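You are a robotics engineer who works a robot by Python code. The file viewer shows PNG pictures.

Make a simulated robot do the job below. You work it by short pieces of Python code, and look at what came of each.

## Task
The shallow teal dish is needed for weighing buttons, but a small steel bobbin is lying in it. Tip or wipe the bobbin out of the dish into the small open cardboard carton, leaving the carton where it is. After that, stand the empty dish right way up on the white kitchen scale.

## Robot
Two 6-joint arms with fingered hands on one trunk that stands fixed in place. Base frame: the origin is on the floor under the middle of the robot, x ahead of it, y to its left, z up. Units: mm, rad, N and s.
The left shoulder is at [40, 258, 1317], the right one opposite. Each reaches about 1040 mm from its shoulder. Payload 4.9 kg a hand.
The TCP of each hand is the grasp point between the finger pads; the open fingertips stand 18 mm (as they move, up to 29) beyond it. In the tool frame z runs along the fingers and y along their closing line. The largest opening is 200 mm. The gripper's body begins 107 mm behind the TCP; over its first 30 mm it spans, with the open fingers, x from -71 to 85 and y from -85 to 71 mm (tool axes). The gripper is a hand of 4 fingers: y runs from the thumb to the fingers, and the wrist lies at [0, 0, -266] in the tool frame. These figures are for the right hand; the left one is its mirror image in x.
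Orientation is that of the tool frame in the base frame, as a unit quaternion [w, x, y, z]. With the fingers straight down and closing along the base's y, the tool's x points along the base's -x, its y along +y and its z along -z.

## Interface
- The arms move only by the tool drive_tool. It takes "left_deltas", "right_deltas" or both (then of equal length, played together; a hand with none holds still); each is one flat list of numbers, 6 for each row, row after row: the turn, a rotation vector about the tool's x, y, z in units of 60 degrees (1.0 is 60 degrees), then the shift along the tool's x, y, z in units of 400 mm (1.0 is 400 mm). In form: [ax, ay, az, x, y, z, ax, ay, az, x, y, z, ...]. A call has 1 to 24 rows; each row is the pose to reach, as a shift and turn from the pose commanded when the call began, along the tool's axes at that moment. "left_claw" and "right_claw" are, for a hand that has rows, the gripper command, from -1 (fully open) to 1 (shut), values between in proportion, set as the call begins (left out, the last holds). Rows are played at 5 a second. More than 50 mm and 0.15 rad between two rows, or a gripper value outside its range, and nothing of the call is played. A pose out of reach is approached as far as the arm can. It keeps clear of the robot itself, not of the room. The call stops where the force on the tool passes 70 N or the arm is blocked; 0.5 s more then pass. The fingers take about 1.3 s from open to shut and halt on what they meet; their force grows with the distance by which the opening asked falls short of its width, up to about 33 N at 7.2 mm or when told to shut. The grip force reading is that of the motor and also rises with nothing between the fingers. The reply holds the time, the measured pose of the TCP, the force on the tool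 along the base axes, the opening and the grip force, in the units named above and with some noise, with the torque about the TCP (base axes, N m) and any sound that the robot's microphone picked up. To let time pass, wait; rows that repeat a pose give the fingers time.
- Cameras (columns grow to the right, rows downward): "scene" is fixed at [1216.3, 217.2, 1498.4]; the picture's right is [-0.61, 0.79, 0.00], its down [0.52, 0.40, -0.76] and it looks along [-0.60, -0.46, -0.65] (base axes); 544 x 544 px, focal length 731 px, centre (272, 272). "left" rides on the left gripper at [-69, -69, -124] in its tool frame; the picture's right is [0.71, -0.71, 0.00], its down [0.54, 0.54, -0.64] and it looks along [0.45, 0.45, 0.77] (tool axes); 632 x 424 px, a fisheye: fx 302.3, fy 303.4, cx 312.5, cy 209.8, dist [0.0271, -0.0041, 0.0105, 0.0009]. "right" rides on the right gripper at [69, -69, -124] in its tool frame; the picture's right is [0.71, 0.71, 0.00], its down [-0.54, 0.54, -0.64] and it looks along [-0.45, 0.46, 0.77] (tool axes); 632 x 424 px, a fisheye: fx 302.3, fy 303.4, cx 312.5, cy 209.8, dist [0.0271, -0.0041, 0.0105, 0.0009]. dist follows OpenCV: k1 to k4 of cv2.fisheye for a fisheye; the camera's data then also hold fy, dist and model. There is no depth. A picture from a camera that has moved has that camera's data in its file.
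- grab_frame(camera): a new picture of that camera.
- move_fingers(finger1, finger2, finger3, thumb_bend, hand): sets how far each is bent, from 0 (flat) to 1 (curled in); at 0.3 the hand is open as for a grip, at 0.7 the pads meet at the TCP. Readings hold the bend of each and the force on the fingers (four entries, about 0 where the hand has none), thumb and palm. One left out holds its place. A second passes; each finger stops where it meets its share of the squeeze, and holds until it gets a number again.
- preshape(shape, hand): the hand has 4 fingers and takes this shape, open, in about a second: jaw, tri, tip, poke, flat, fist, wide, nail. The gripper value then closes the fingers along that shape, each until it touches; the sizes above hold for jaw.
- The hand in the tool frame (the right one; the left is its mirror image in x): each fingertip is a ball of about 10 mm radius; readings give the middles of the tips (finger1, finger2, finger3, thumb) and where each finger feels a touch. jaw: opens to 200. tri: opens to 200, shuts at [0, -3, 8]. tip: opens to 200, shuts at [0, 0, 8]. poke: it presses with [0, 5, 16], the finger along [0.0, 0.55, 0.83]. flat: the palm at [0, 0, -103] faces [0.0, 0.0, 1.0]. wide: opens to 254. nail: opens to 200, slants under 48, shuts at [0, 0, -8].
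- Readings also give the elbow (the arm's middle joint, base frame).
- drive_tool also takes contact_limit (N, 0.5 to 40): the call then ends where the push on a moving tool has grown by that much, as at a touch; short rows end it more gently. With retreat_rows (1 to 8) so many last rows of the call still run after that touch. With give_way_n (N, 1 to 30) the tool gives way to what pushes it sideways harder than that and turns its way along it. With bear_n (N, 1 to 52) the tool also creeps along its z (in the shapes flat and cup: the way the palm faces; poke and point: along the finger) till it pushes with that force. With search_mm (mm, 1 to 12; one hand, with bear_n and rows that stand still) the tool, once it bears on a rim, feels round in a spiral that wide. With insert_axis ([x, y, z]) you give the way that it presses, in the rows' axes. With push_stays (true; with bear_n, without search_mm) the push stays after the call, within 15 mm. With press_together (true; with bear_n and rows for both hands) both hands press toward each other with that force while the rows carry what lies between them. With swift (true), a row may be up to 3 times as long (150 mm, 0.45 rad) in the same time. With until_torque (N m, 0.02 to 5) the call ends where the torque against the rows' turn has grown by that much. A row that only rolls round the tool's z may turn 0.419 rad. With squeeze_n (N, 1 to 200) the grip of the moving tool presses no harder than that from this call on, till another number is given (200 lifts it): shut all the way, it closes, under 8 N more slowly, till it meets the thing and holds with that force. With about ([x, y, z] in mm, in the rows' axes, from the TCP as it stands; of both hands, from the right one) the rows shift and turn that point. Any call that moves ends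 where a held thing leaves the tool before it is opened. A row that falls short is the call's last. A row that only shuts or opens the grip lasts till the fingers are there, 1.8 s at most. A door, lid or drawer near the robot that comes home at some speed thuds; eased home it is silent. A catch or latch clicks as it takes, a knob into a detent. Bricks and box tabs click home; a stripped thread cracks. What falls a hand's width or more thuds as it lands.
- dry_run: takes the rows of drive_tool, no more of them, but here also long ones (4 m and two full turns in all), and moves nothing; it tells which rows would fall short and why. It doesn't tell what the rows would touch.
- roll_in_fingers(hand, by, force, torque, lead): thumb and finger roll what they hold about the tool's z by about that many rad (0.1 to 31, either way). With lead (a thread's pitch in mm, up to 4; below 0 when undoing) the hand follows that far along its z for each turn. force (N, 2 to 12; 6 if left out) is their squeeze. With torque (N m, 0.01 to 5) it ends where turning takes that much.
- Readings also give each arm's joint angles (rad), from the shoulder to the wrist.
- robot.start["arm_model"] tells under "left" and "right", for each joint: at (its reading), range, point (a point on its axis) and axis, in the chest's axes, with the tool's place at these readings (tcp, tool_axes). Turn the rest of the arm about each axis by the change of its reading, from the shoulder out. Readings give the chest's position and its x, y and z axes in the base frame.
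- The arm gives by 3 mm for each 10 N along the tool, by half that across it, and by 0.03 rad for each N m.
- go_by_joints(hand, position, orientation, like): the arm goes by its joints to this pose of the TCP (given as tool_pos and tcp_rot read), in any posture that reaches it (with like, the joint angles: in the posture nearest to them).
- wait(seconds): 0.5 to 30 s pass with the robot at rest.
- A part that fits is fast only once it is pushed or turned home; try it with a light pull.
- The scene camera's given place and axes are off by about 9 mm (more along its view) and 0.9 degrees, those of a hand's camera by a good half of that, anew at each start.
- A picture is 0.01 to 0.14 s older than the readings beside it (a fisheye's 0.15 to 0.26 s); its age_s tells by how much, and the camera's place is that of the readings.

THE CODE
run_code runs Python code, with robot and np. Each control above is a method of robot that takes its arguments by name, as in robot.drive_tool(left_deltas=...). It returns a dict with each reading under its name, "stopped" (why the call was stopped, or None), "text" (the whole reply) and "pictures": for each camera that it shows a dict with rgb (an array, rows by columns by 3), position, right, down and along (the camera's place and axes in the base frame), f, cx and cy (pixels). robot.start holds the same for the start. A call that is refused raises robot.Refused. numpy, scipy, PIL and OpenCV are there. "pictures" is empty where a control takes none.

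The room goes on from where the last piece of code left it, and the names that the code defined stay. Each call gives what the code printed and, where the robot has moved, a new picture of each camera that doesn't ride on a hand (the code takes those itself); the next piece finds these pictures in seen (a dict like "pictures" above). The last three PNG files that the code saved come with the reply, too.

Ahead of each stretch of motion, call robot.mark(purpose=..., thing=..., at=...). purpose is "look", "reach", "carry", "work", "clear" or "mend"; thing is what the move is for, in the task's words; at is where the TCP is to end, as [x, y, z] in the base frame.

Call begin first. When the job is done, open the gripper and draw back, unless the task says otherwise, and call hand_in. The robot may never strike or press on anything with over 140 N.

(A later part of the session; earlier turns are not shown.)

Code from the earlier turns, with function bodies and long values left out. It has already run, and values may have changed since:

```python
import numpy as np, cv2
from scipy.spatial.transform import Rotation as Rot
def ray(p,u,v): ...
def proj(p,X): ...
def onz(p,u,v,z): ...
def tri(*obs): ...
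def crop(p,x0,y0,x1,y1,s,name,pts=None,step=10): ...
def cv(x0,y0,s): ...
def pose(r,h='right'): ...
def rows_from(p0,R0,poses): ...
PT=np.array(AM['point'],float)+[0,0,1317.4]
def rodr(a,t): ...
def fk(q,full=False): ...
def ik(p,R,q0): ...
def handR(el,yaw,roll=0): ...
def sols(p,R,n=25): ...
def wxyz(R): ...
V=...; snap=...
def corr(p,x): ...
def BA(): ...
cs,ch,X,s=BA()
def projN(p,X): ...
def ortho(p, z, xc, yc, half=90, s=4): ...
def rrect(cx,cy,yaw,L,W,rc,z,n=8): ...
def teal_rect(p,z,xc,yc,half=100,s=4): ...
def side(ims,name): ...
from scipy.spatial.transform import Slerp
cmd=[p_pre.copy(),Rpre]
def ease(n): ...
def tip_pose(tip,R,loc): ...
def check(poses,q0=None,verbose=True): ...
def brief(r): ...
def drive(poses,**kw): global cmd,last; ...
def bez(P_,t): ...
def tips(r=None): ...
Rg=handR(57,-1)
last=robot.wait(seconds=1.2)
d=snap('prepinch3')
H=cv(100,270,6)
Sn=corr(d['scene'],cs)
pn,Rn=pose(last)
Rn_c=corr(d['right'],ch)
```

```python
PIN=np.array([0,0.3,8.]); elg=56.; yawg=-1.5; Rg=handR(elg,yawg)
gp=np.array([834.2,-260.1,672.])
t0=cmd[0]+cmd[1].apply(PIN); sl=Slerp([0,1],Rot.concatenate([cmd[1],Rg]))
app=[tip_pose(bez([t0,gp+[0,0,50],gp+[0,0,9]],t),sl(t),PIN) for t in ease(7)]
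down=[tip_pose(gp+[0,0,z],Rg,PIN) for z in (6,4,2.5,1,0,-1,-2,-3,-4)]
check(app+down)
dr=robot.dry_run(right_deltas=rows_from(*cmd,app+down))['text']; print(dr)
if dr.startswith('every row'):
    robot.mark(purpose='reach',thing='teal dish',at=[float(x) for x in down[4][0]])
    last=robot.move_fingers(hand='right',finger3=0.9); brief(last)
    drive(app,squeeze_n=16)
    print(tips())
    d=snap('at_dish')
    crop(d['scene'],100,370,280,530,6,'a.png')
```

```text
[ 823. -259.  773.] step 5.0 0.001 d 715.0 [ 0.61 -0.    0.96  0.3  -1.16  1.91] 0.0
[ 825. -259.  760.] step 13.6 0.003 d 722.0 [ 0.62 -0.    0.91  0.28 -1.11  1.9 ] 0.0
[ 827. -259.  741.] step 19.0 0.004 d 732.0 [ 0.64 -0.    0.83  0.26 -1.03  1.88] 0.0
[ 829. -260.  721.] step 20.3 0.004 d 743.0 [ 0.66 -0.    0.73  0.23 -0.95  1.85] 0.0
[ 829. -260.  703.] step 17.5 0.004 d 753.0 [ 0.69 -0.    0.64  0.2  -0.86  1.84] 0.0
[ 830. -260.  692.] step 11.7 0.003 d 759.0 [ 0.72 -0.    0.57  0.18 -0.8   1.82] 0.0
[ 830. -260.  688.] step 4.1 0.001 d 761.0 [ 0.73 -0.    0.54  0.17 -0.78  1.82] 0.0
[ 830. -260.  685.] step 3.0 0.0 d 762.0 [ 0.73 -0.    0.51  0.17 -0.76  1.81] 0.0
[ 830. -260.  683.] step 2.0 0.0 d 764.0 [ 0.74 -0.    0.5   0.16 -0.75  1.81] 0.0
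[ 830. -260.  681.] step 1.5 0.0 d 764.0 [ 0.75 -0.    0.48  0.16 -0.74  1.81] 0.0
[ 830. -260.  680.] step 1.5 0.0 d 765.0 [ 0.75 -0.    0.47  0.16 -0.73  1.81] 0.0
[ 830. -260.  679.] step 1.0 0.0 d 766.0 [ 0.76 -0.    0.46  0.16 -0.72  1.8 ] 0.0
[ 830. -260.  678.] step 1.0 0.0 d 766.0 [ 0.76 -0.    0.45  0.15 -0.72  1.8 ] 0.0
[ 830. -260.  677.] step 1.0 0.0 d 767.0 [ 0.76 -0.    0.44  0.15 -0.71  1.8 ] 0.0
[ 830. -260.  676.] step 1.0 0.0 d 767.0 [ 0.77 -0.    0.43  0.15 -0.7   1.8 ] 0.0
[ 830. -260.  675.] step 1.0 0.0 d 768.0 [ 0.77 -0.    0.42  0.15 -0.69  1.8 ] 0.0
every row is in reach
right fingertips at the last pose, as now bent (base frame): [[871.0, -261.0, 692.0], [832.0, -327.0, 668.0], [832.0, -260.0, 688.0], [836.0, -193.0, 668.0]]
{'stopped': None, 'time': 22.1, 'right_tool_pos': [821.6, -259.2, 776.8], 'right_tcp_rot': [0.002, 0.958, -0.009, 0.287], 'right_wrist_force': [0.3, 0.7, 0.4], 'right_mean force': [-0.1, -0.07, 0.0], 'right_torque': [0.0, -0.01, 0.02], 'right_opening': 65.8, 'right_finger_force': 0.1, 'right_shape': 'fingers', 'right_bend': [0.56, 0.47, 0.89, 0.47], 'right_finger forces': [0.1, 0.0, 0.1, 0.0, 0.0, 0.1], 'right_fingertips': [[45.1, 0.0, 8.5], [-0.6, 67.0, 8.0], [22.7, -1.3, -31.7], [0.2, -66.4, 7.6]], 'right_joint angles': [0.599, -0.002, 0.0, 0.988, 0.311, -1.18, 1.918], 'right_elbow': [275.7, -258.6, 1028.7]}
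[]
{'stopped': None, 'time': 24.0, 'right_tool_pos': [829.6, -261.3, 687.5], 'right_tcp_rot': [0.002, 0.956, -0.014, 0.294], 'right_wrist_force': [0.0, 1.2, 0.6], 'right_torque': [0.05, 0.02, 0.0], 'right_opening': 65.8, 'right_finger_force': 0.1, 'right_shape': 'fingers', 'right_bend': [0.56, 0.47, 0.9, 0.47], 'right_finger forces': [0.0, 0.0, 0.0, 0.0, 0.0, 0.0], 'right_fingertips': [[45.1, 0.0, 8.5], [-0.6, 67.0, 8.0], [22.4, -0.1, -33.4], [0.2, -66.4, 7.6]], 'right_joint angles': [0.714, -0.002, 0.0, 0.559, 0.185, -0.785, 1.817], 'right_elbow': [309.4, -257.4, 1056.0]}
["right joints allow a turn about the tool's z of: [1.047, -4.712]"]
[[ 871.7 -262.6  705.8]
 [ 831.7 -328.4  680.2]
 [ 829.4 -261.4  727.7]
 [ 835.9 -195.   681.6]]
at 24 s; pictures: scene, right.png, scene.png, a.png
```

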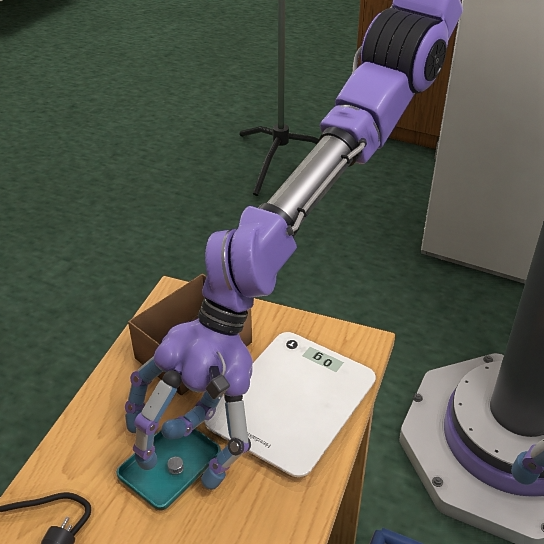

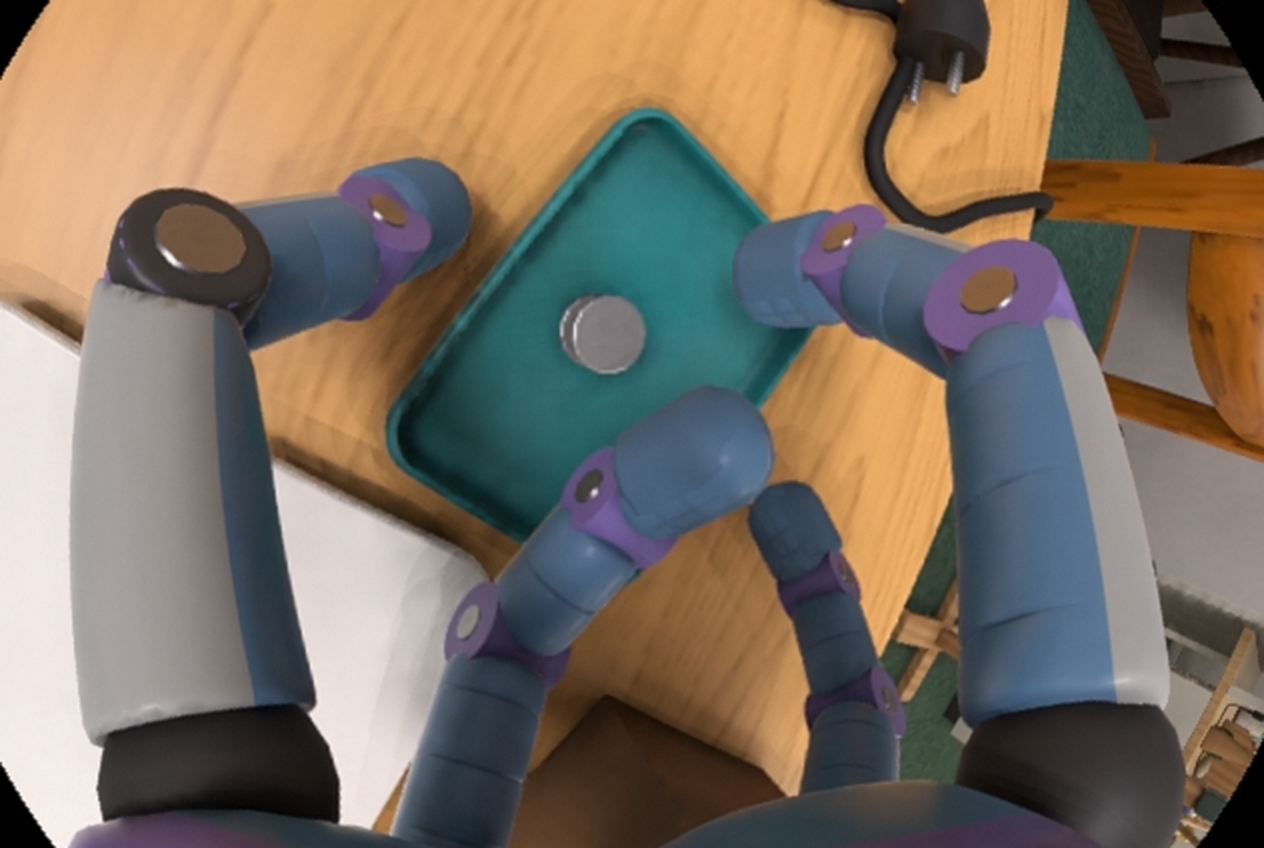

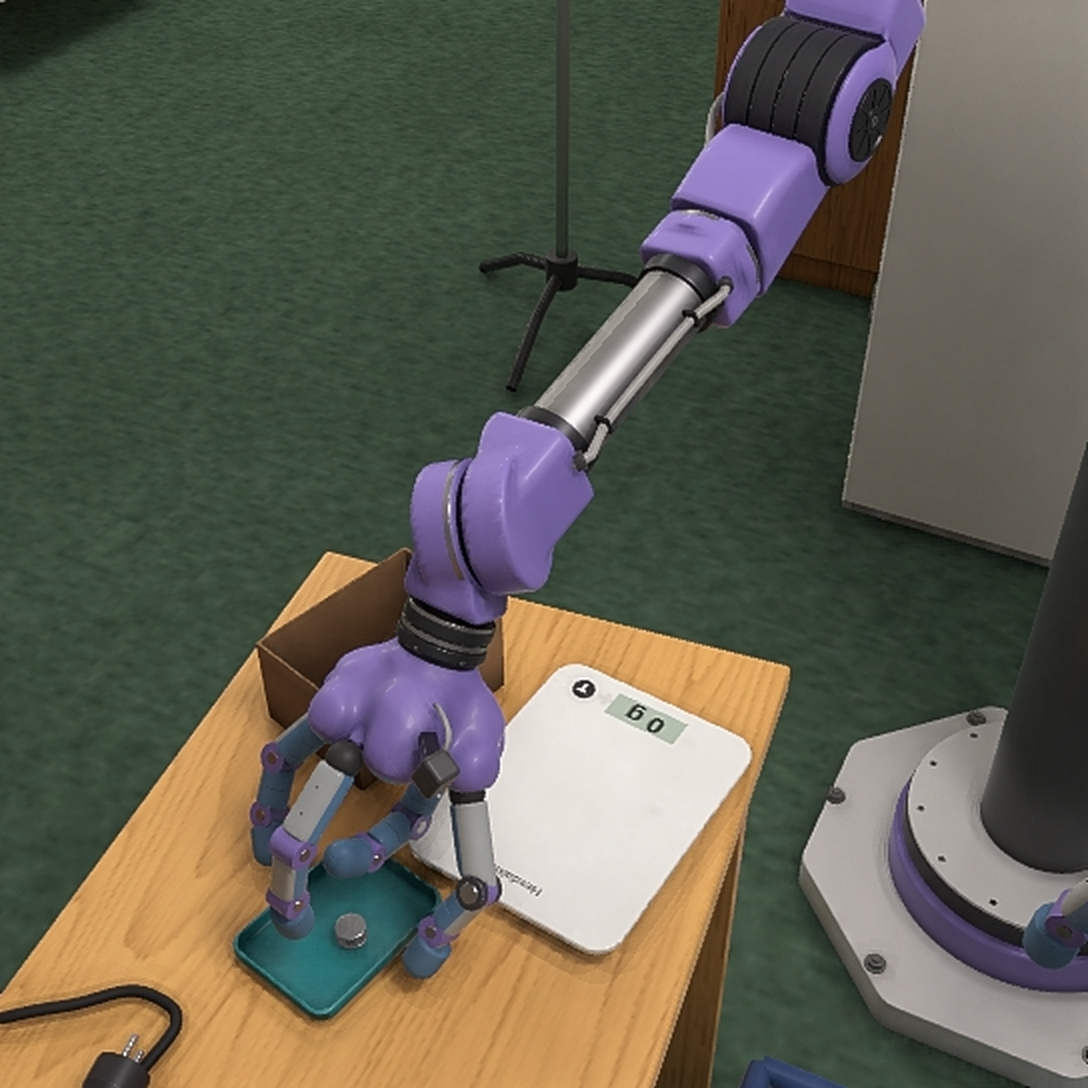

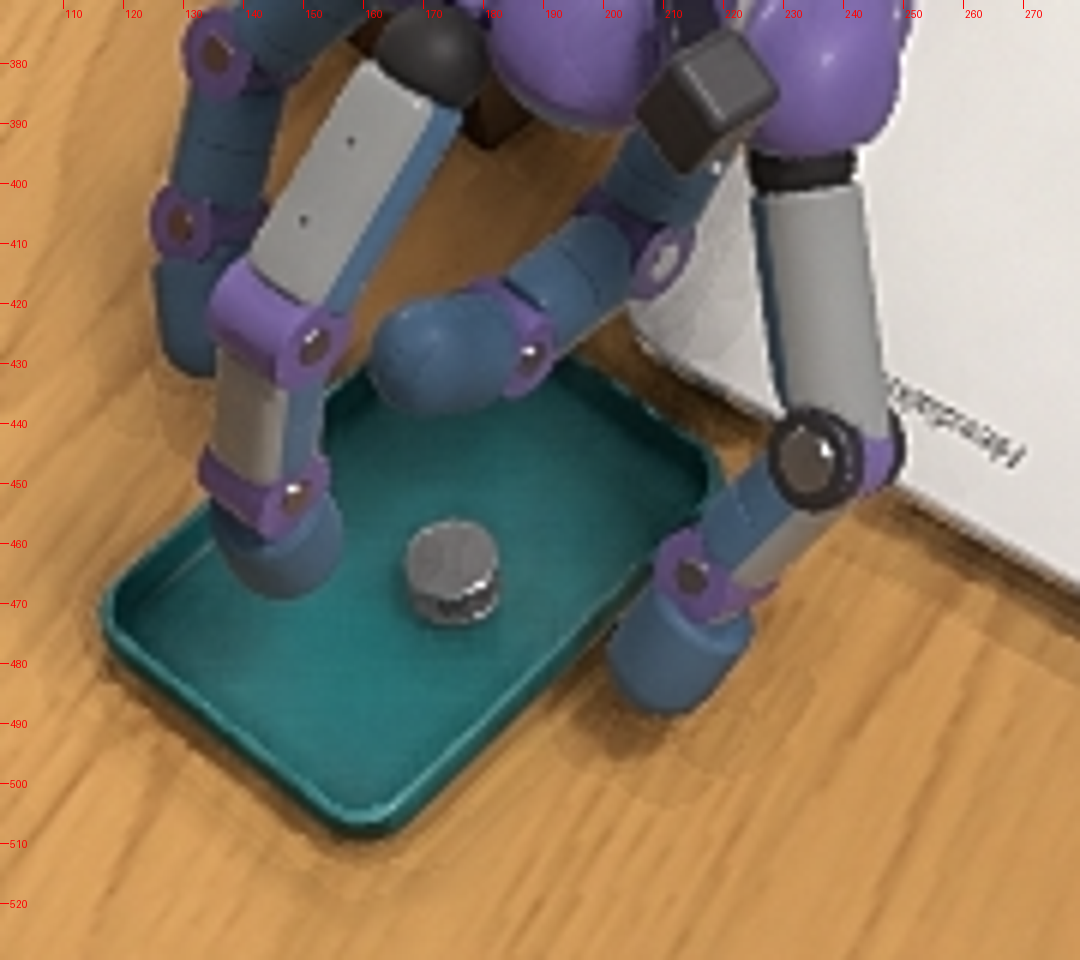

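```python
Rg=Rot.from_euler('x',-0.45,degrees=True)*handR(elg,yawg); gp=np.array([834.2,-259.2,672.])
down=[tip_pose(gp+[0,0,z],Rg,PIN) for z in (6,4,2.5,1.2,0,-1,-2,-3,-4)]
r=drive(down,contact_limit=3)
print(tips())
```

```text
{'stopped': "stopped in row 8 (right hand): the force on the tool changed by as much as was asked; the commanded pose now lies on the row's line, as far along as the tool got", 'time': 26.1, 'right_tool_pos': [831.1, -257.7, 677.9], 'right_tcp_rot': [0.006, 0.956, -0.012, 0.293], 'right_wrist_force': [0.1, -0.3, 1.9], 'right_torque': [0.11, -0.01, 0.03], 'right_opening': 65.6, 'right_finger_force': 1.0, 'right_shape': 'fingers', 'right_bend': [0.56, 0.47, 0.9, 0.48], 'right_finger forces': [0.0, 0.3, 0.1, 0.0, 1.5, 0.0], 'right_fingertips': [[45.1, 0.0, 8.5], [-0.6, 67.0, 8.0], [22.4, -0.1, -33.4], [0.1, -67.4, 8.8]], 'right_touch': [None, None, None, [-6.4, -70.9, 18.3]], 'right_joint angles': [0.754, -0.007, 0.0, 0.464, 0.143, -0.724, 1.815], 'right_elbow': [317.9, -254.0, 1066.0]}
["right joints allow a turn about the tool's z of: [1.047, -4.712]", "stopped in row 8 (right hand): the force on the tool changed by as much as was asked; the commanded pose now lies on the row's line, as far along as the tool got"]
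[[ 873.2 -258.7  696.1]
 [ 833.3 -324.8  671.2]
 [ 830.9 -257.4  718.1]
 [ 837.9 -190.5  670.4]]
at 26 s; pictures: scene
```

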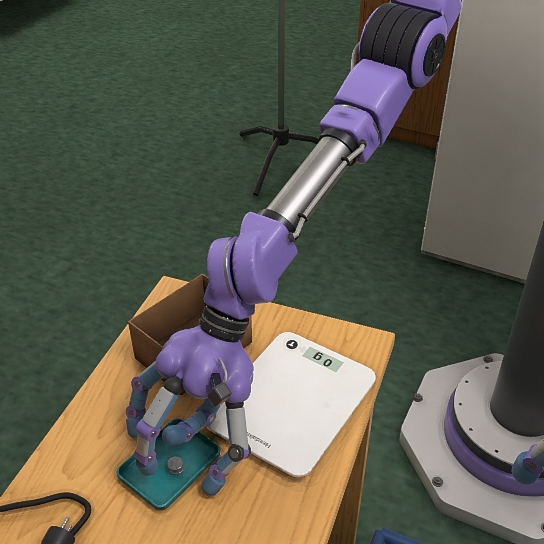

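```python
last=robot.move_fingers(hand='right',finger2=0.57,thumb_bend=0.57); brief(last)
print(tips())
d=snap('closed'); crop(d['scene'],100,370,280,530,6,'a.png')
```

```text
{'stopped': None, 'time': 27.4, 'right_tool_pos': [830.3, -258.7, 681.8], 'right_tcp_rot': [0.005, 0.956, -0.013, 0.294], 'right_wrist_force': [0.0, 1.3, 4.6], 'right_mean force': [-0.04, 1.09, 3.59], 'right_torque': [0.03, -0.03, -0.01], 'right_opening': 51.8, 'right_finger_force': 2.9, 'right_shape': 'fingers', 'right_bend': [0.56, 0.5, 0.9, 0.55], 'right_finger forces': [0.1, 1.9, 0.0, 0.0, 3.3, 0.0], 'right_fingertips': [[45.1, 0.0, 8.5], [1.5, 59.5, 9.9], [22.4, -0.1, -33.4], [0.8, -48.6, 9.7]], 'right_touch': [None, [-4.5, 58.5, 20.5], None, [-5.0, -50.8, 18.8]], 'right_joint angles': [0.747, -0.007, 0.0, 0.476, 0.148, -0.73, 1.815], 'right_elbow': [318.3, -255.9, 1065.9]}
[]
[[ 872.4 -259.8  700.1]
 [ 835.4 -318.4  674.6]
 [ 830.1 -258.5  722. ]
 [ 837.8 -210.3  674.1]]
at 27 s; pictures: scene, right.png, scene.png, a.png
```

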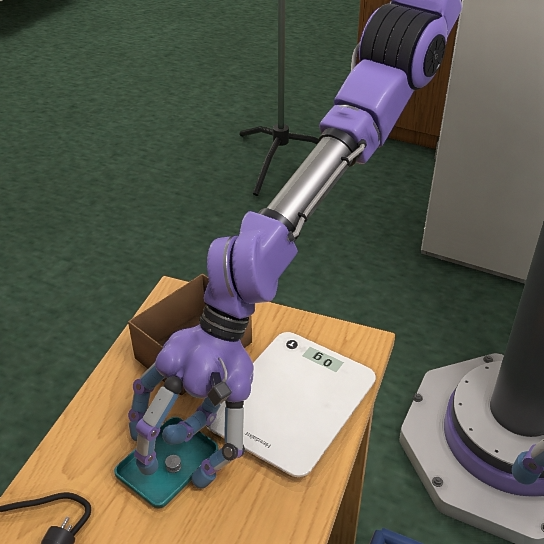

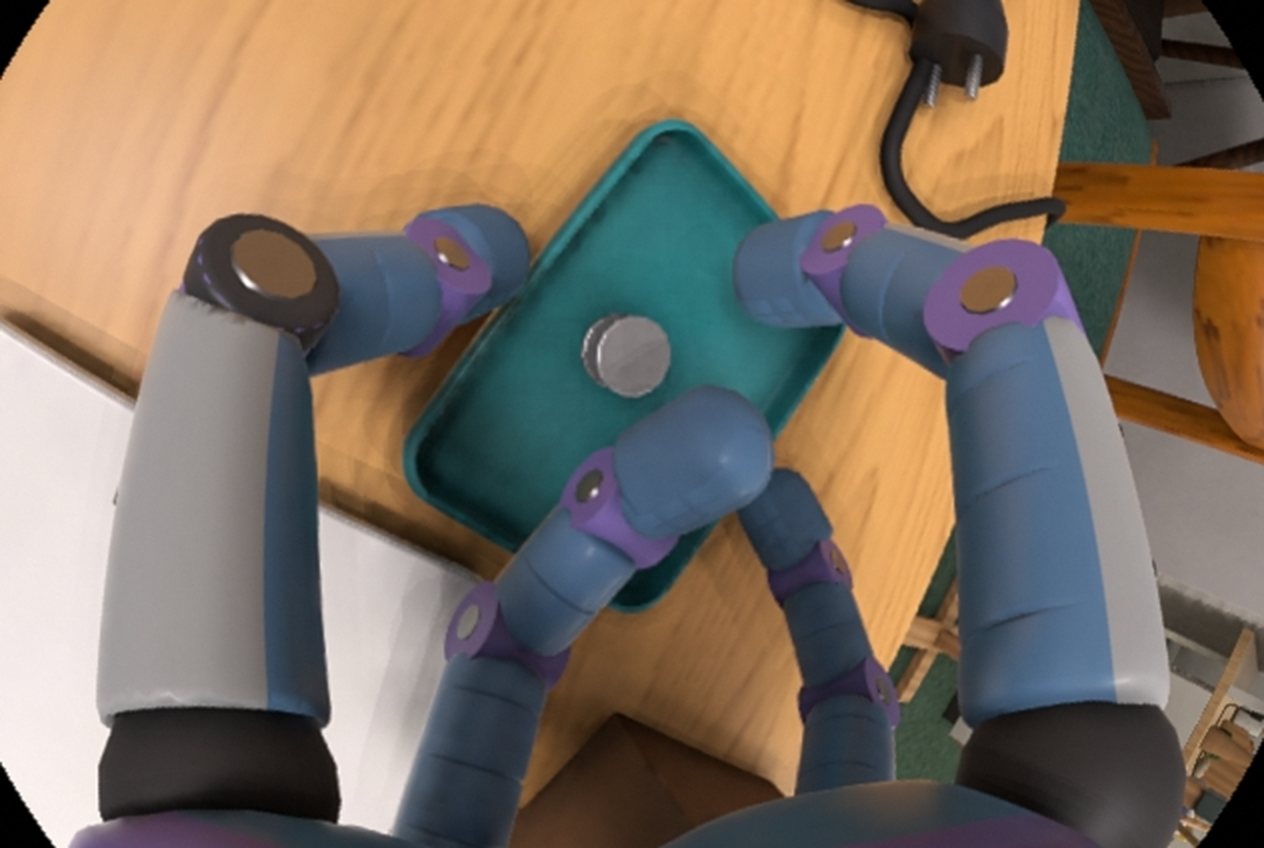

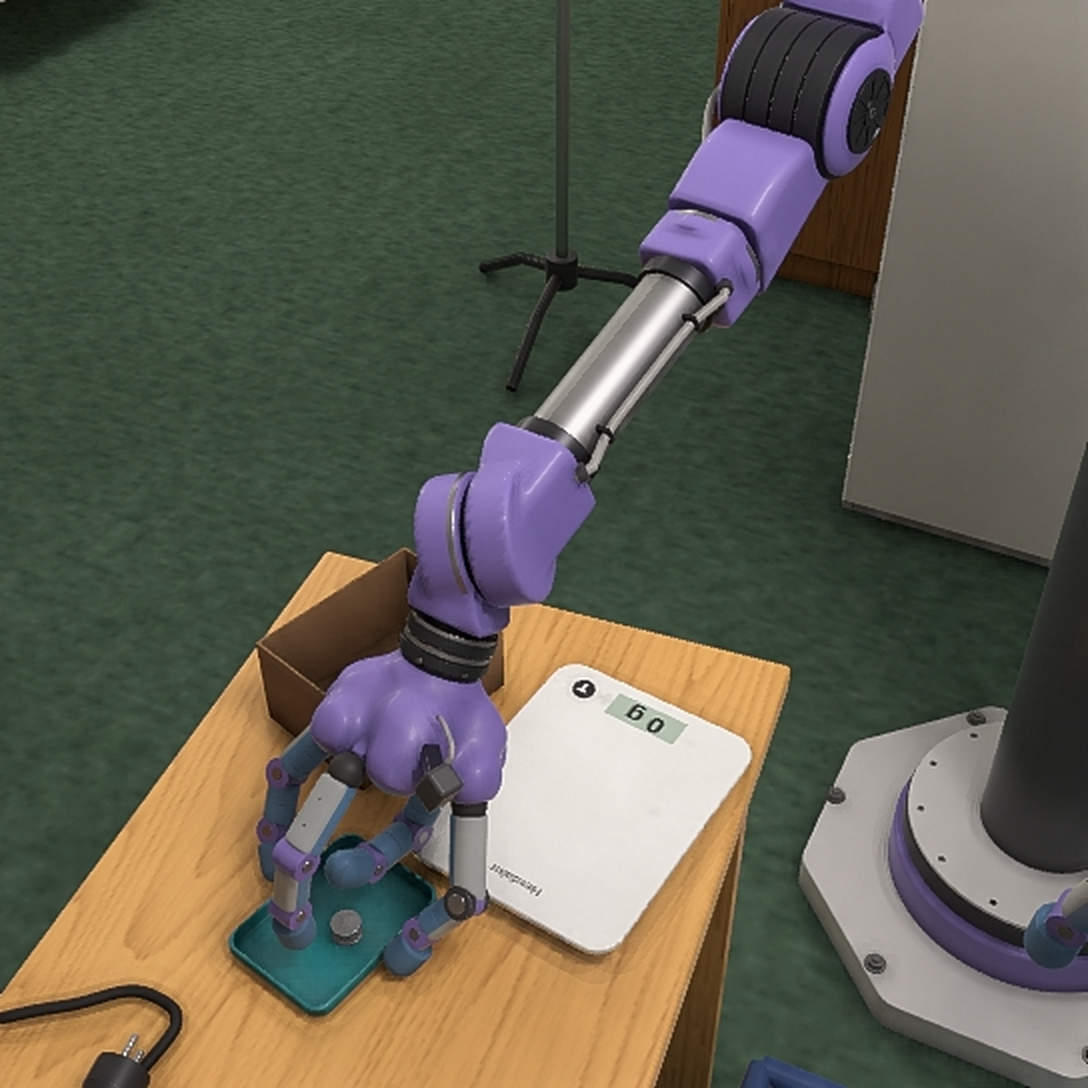

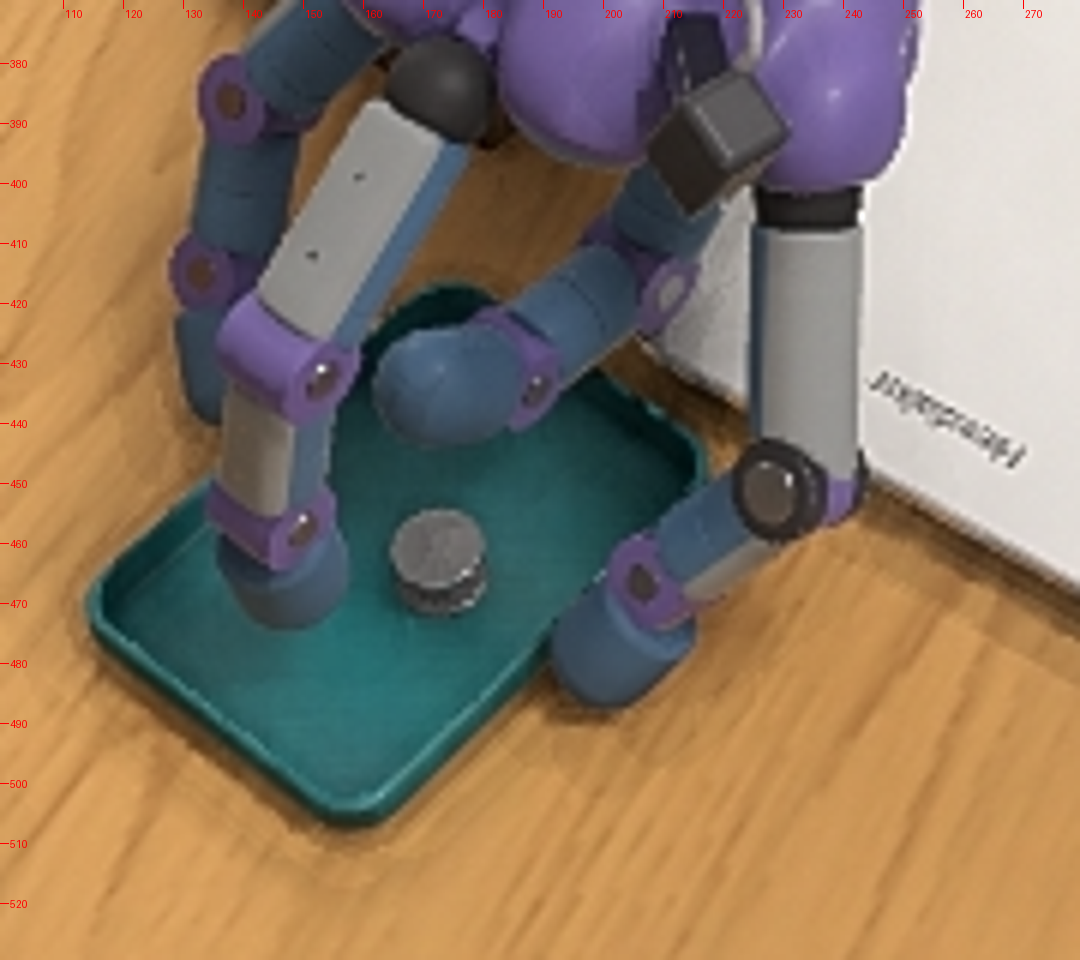

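```python
last=robot.wait(seconds=0.7); brief(last)
print(tips())
d=snap('closed2'); crop(d['scene'],100,370,280,530,6,'a.png')
```

```text
{'stopped': None, 'time': 28.1, 'right_tool_pos': [830.3, -258.6, 681.8], 'right_tcp_rot': [0.005, 0.956, -0.013, 0.294], 'right_wrist_force': [0.3, 0.4, 5.2], 'right_mean force': [-0.62, 0.96, 4.69], 'right_torque': [0.13, -0.03, -0.01], 'right_opening': 51.7, 'right_finger_force': 2.7, 'right_shape': 'fingers', 'right_bend': [0.56, 0.5, 0.9, 0.55], 'right_finger forces': [0.0, 1.7, 0.0, 0.0, 3.7, 0.0], 'right_fingertips': [[45.1, 0.0, 8.5], [1.5, 59.5, 9.9], [22.4, -0.1, -33.4], [0.8, -48.6, 9.7]], 'right_touch': [None, [-2.7, 56.6, 17.8], None, [-4.7, -51.3, 19.1]], 'right_joint angles': [0.747, -0.007, 0.0, 0.476, 0.147, -0.73, 1.815], 'right_elbow': [318.0, -254.8, 1064.9]}
[]
[[ 872.4 -259.7  700.1]
 [ 835.4 -318.3  674.6]
 [ 830.1 -258.4  722. ]
 [ 837.8 -210.2  674.1]]
at 28 s; pictures: scene, right.png, scene.png, a.png
```

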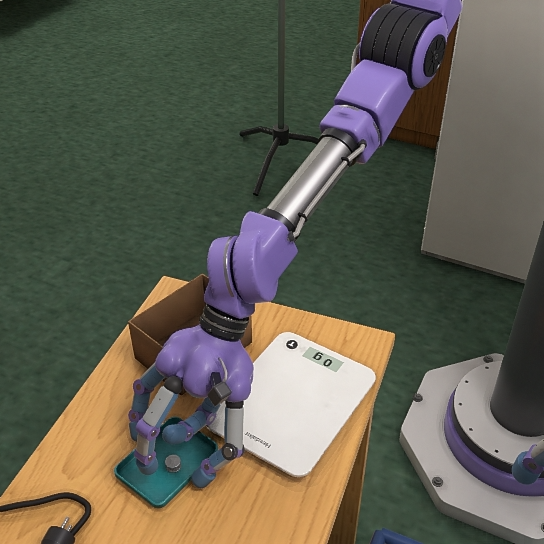

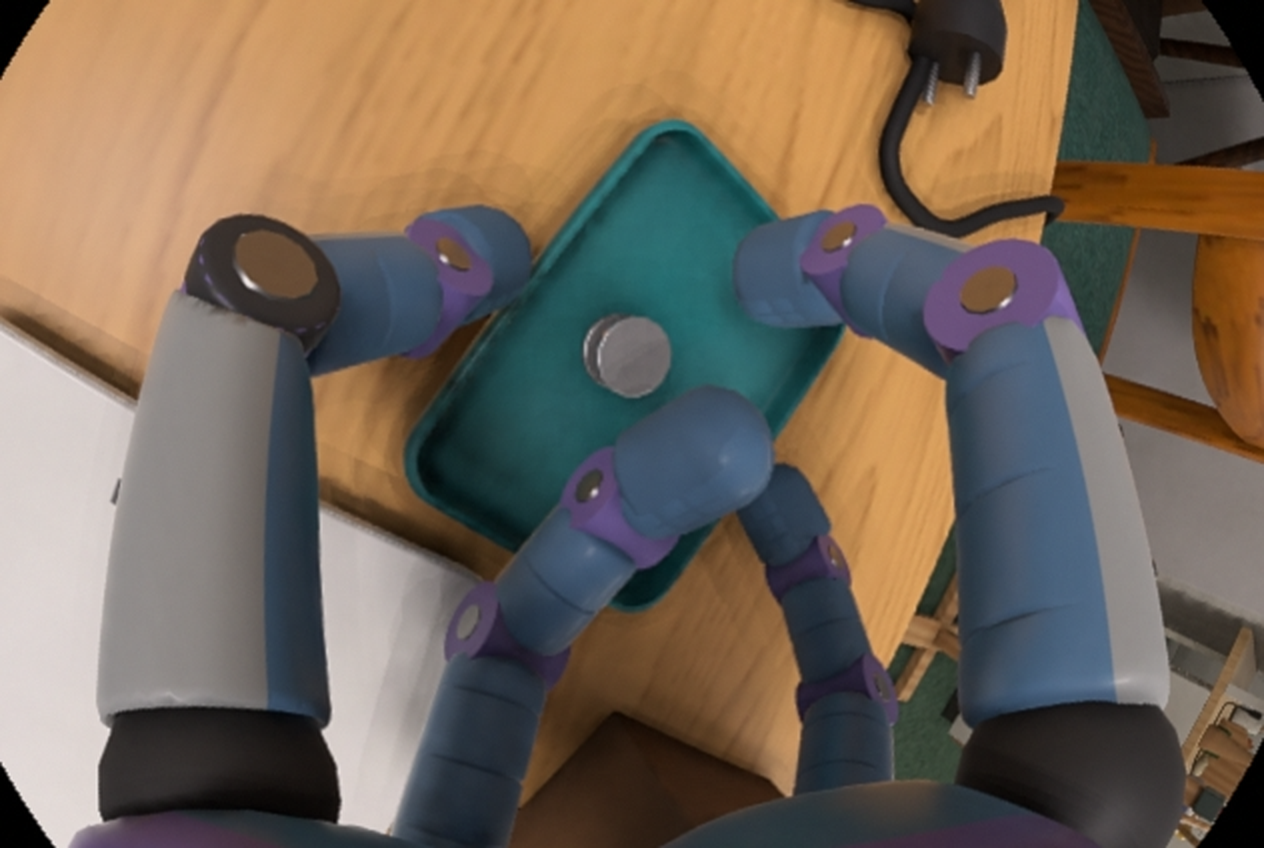

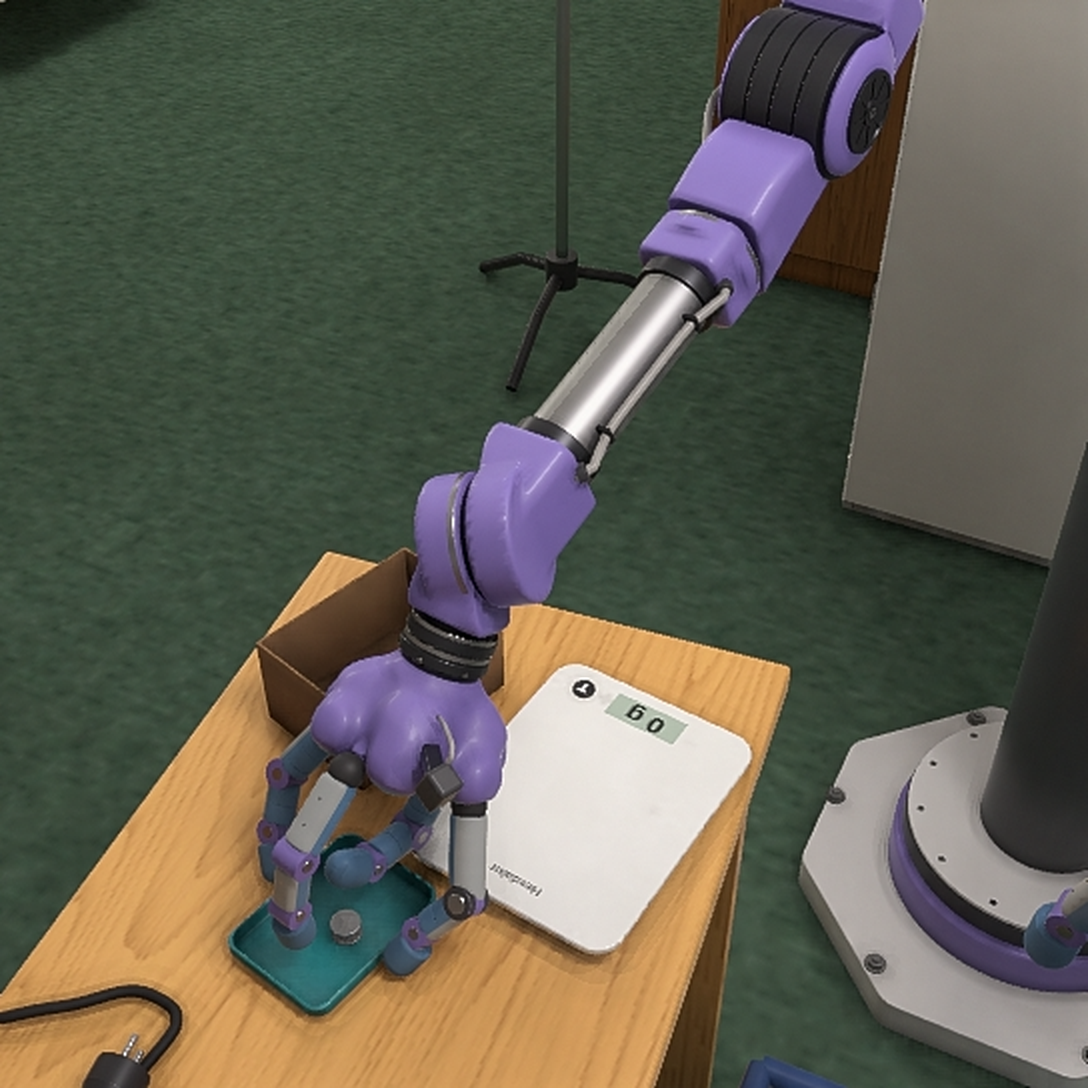

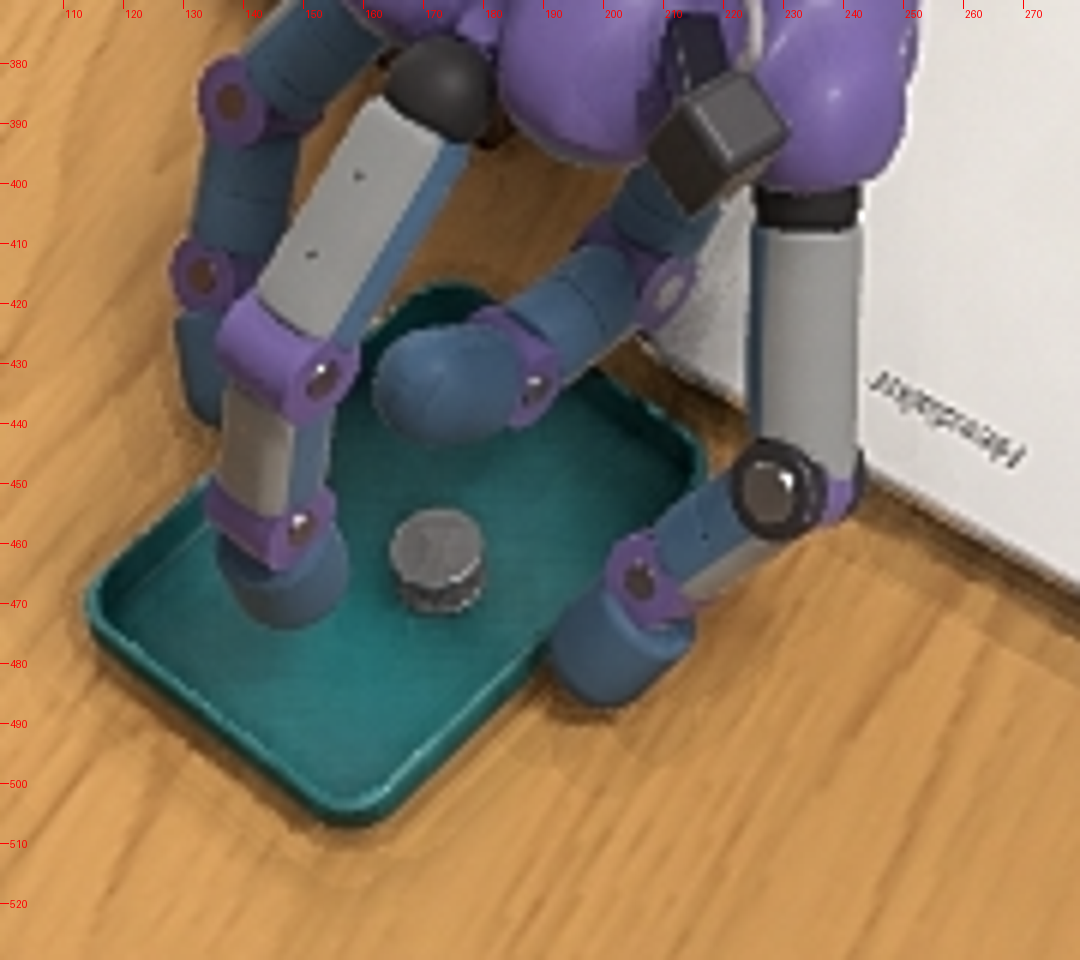

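```python
c0=cmd[0].copy()
drive([(c0+[0,0,z],cmd[1]) for z in (1,2,2,2,2)])
print(tips())
```

```text
{'stopped': 'stopped in row 4 (right hand): the held thing left the tool; the commanded pose is now the measured one', 'time': 29.1, 'right_tool_pos': [831.0, -259.4, 681.7], 'right_tcp_rot': [0.005, 0.956, -0.012, 0.294], 'right_wrist_force': [-0.2, 0.6, 3.3], 'right_mean force': [0.89, 0.91, 1.96], 'right_torque': [0.12, -0.03, 0.04], 'right_opening': 49.9, 'right_finger_force': 4.0, 'right_shape': 'fingers', 'right_bend': [0.56, 0.5, 0.9, 0.57], 'right_finger forces': [0.0, 2.4, 0.0, 0.0, 4.6, 0.1], 'right_fingertips': [[45.1, 0.0, 8.5], [1.5, 59.5, 9.9], [22.4, -0.1, -33.4], [0.3, -47.3, 10.4]], 'right_touch': [None, [0.1, 51.1, 10.2], None, [-2.1, -43.5, 15.4]], 'right_joint angles': [0.738, -0.005, 0.0, 0.496, 0.152, -0.742, 1.817], 'right_elbow': [314.5, -256.2, 1063.3]}
["right joints allow a turn about the tool's z of: [1.047, -4.712]", 'stopped in row 4 (right hand): the held thing left the tool; the commanded pose is now the measured one']
[[ 873.1 -260.4  700. ]
 [ 836.3 -319.1  674.5]
 [ 830.8 -259.2  721.9]
 [ 838.3 -212.3  673.1]]
at 29 s; pictures: scene
```

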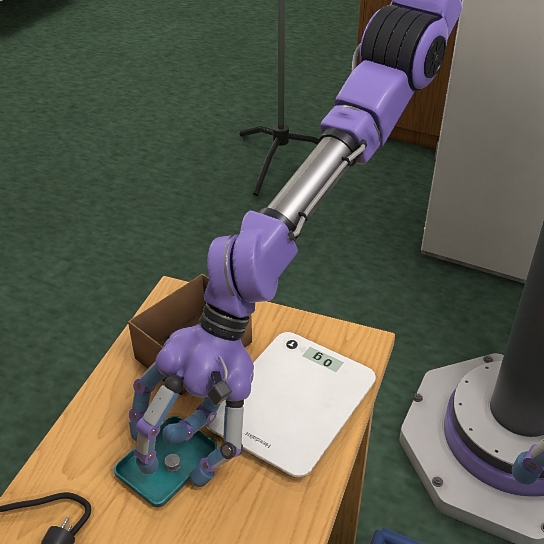

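```python
last=robot.move_fingers(hand='right',finger2=0.66,thumb_bend=0.66); brief(last)
print(tips())
d=snap('closed3'); crop(d['scene'],100,370,280,530,6,'a.png')
```

```text
{'stopped': None, 'time': 30.1, 'right_tool_pos': [828.2, -258.4, 682.9], 'right_tcp_rot': [0.003, 0.956, -0.012, 0.294], 'right_wrist_force': [-1.3, 0.9, 7.7], 'right_mean force': [-1.52, 0.85, 5.43], 'right_torque': [0.24, -0.01, 0.07], 'right_opening': 49.1, 'right_finger_force': 6.7, 'right_shape': 'fingers', 'right_bend': [0.56, 0.49, 0.9, 0.6], 'right_finger forces': [0.1, 4.1, 0.0, 0.0, 8.5, 0.0], 'right_fingertips': [[45.1, 0.0, 8.5], [0.9, 60.1, 13.1], [22.4, -0.1, -33.4], [0.2, -45.0, 13.4]], 'right_touch': [None, [0.1, 52.3, 13.6], None, [-3.1, -43.9, 19.0]], 'right_joint angles': [0.735, -0.005, 0.0, 0.506, 0.161, -0.749, 1.813], 'right_elbow': [314.8, -256.3, 1061.7]}
[]
[[ 870.3 -259.5  701.2]
 [ 834.8 -318.7  672.5]
 [ 828.  -258.3  723.1]
 [ 837.  -213.6  672. ]]
at 30 s; pictures: scene, right.png, scene.png, a.png
```

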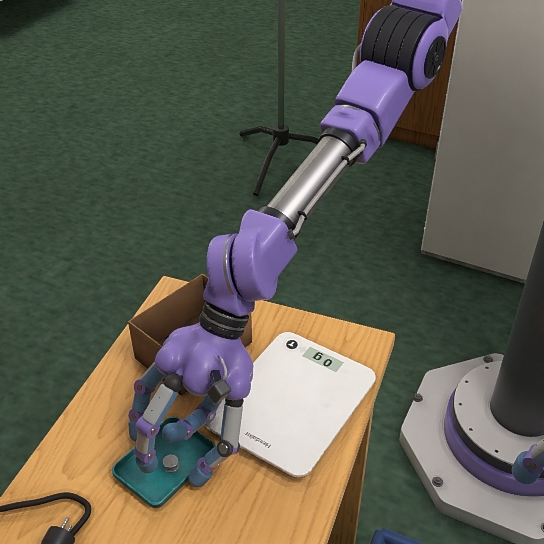

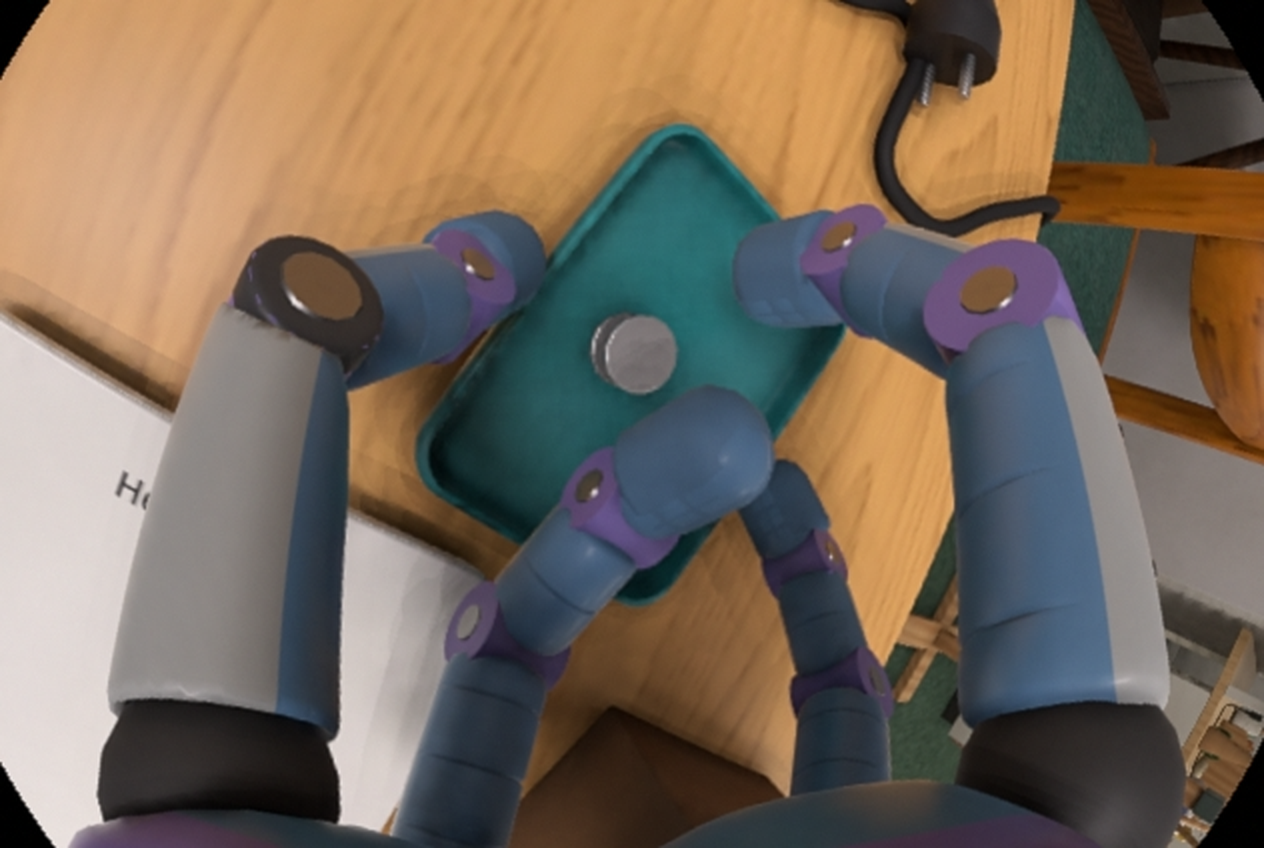

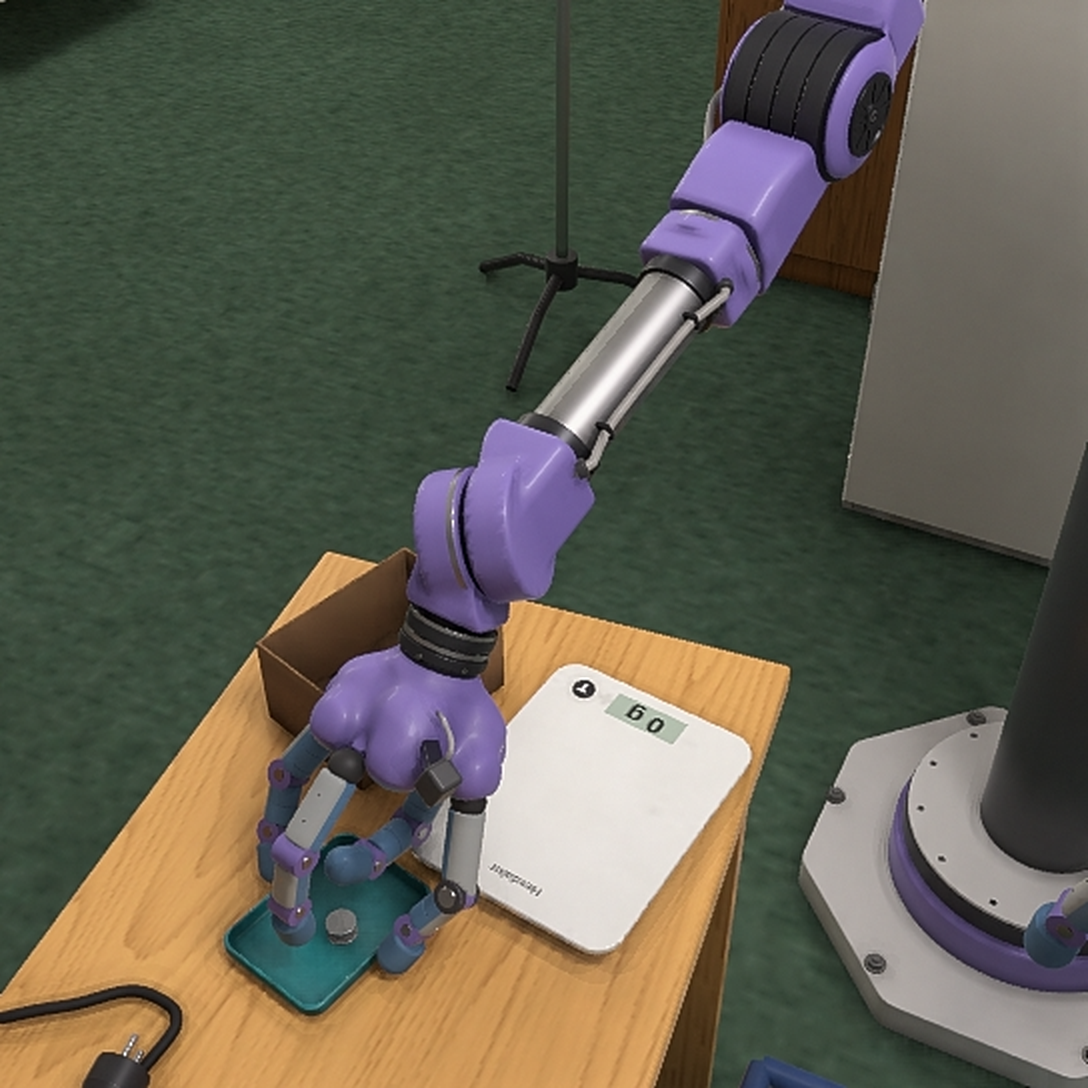

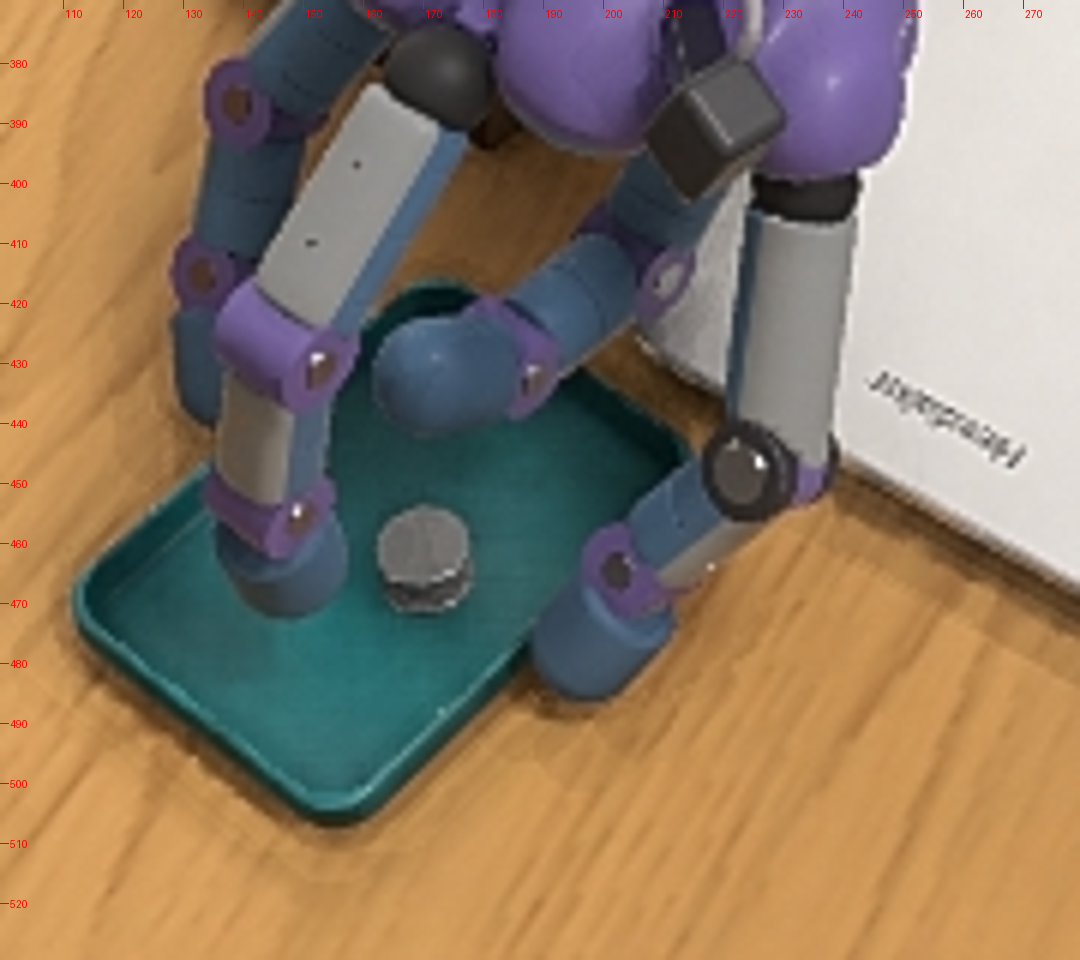

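```python
c0=cmd[0].copy()
robot.mark(purpose='carry',thing='teal dish',at=[625.,-345.,815.])
drive([(c0+[0,0,z],cmd[1]) for z in (2,5,10,17,25,32,36)])
print(tips())
d=snap('lifted'); crop(d['scene'],100,350,280,520,6,'a.png')
```

```text
{'stopped': None, 'time': 31.8, 'right_tool_pos': [830.0, -258.6, 716.8], 'right_tcp_rot': [0.007, 0.956, -0.012, 0.293], 'right_wrist_force': [0.4, 0.5, -0.8], 'right_torque': [0.02, 0.01, -0.01], 'right_opening': 48.8, 'right_finger_force': 4.4, 'right_shape': 'fingers', 'right_bend': [0.56, 0.49, 0.9, 0.61], 'right_finger forces': [0.0, 4.0, 0.0, 0.0, 4.1, 0.1], 'right_fingertips': [[45.1, 0.0, 8.5], [0.9, 60.1, 13.1], [22.4, -0.1, -33.4], [0.2, -44.3, 13.6]], 'right_touch': [None, [-1.4, 53.5, 13.8], None, [-0.8, -36.4, 15.3]], 'right_joint angles': [0.668, -0.007, 0.0, 0.712, 0.202, -0.916, 1.861], 'right_elbow': [298.4, -255.1, 1042.2]}
["right joints allow a turn about the tool's z of: [1.047, -4.887]"]
[[ 872.1 -259.6  735. ]
 [ 836.5 -319.   706.8]
 [ 829.8 -258.2  757. ]
 [ 839.  -214.6  705.4]]
at 32 s; pictures: scene, right.png, scene.png, a.png
```

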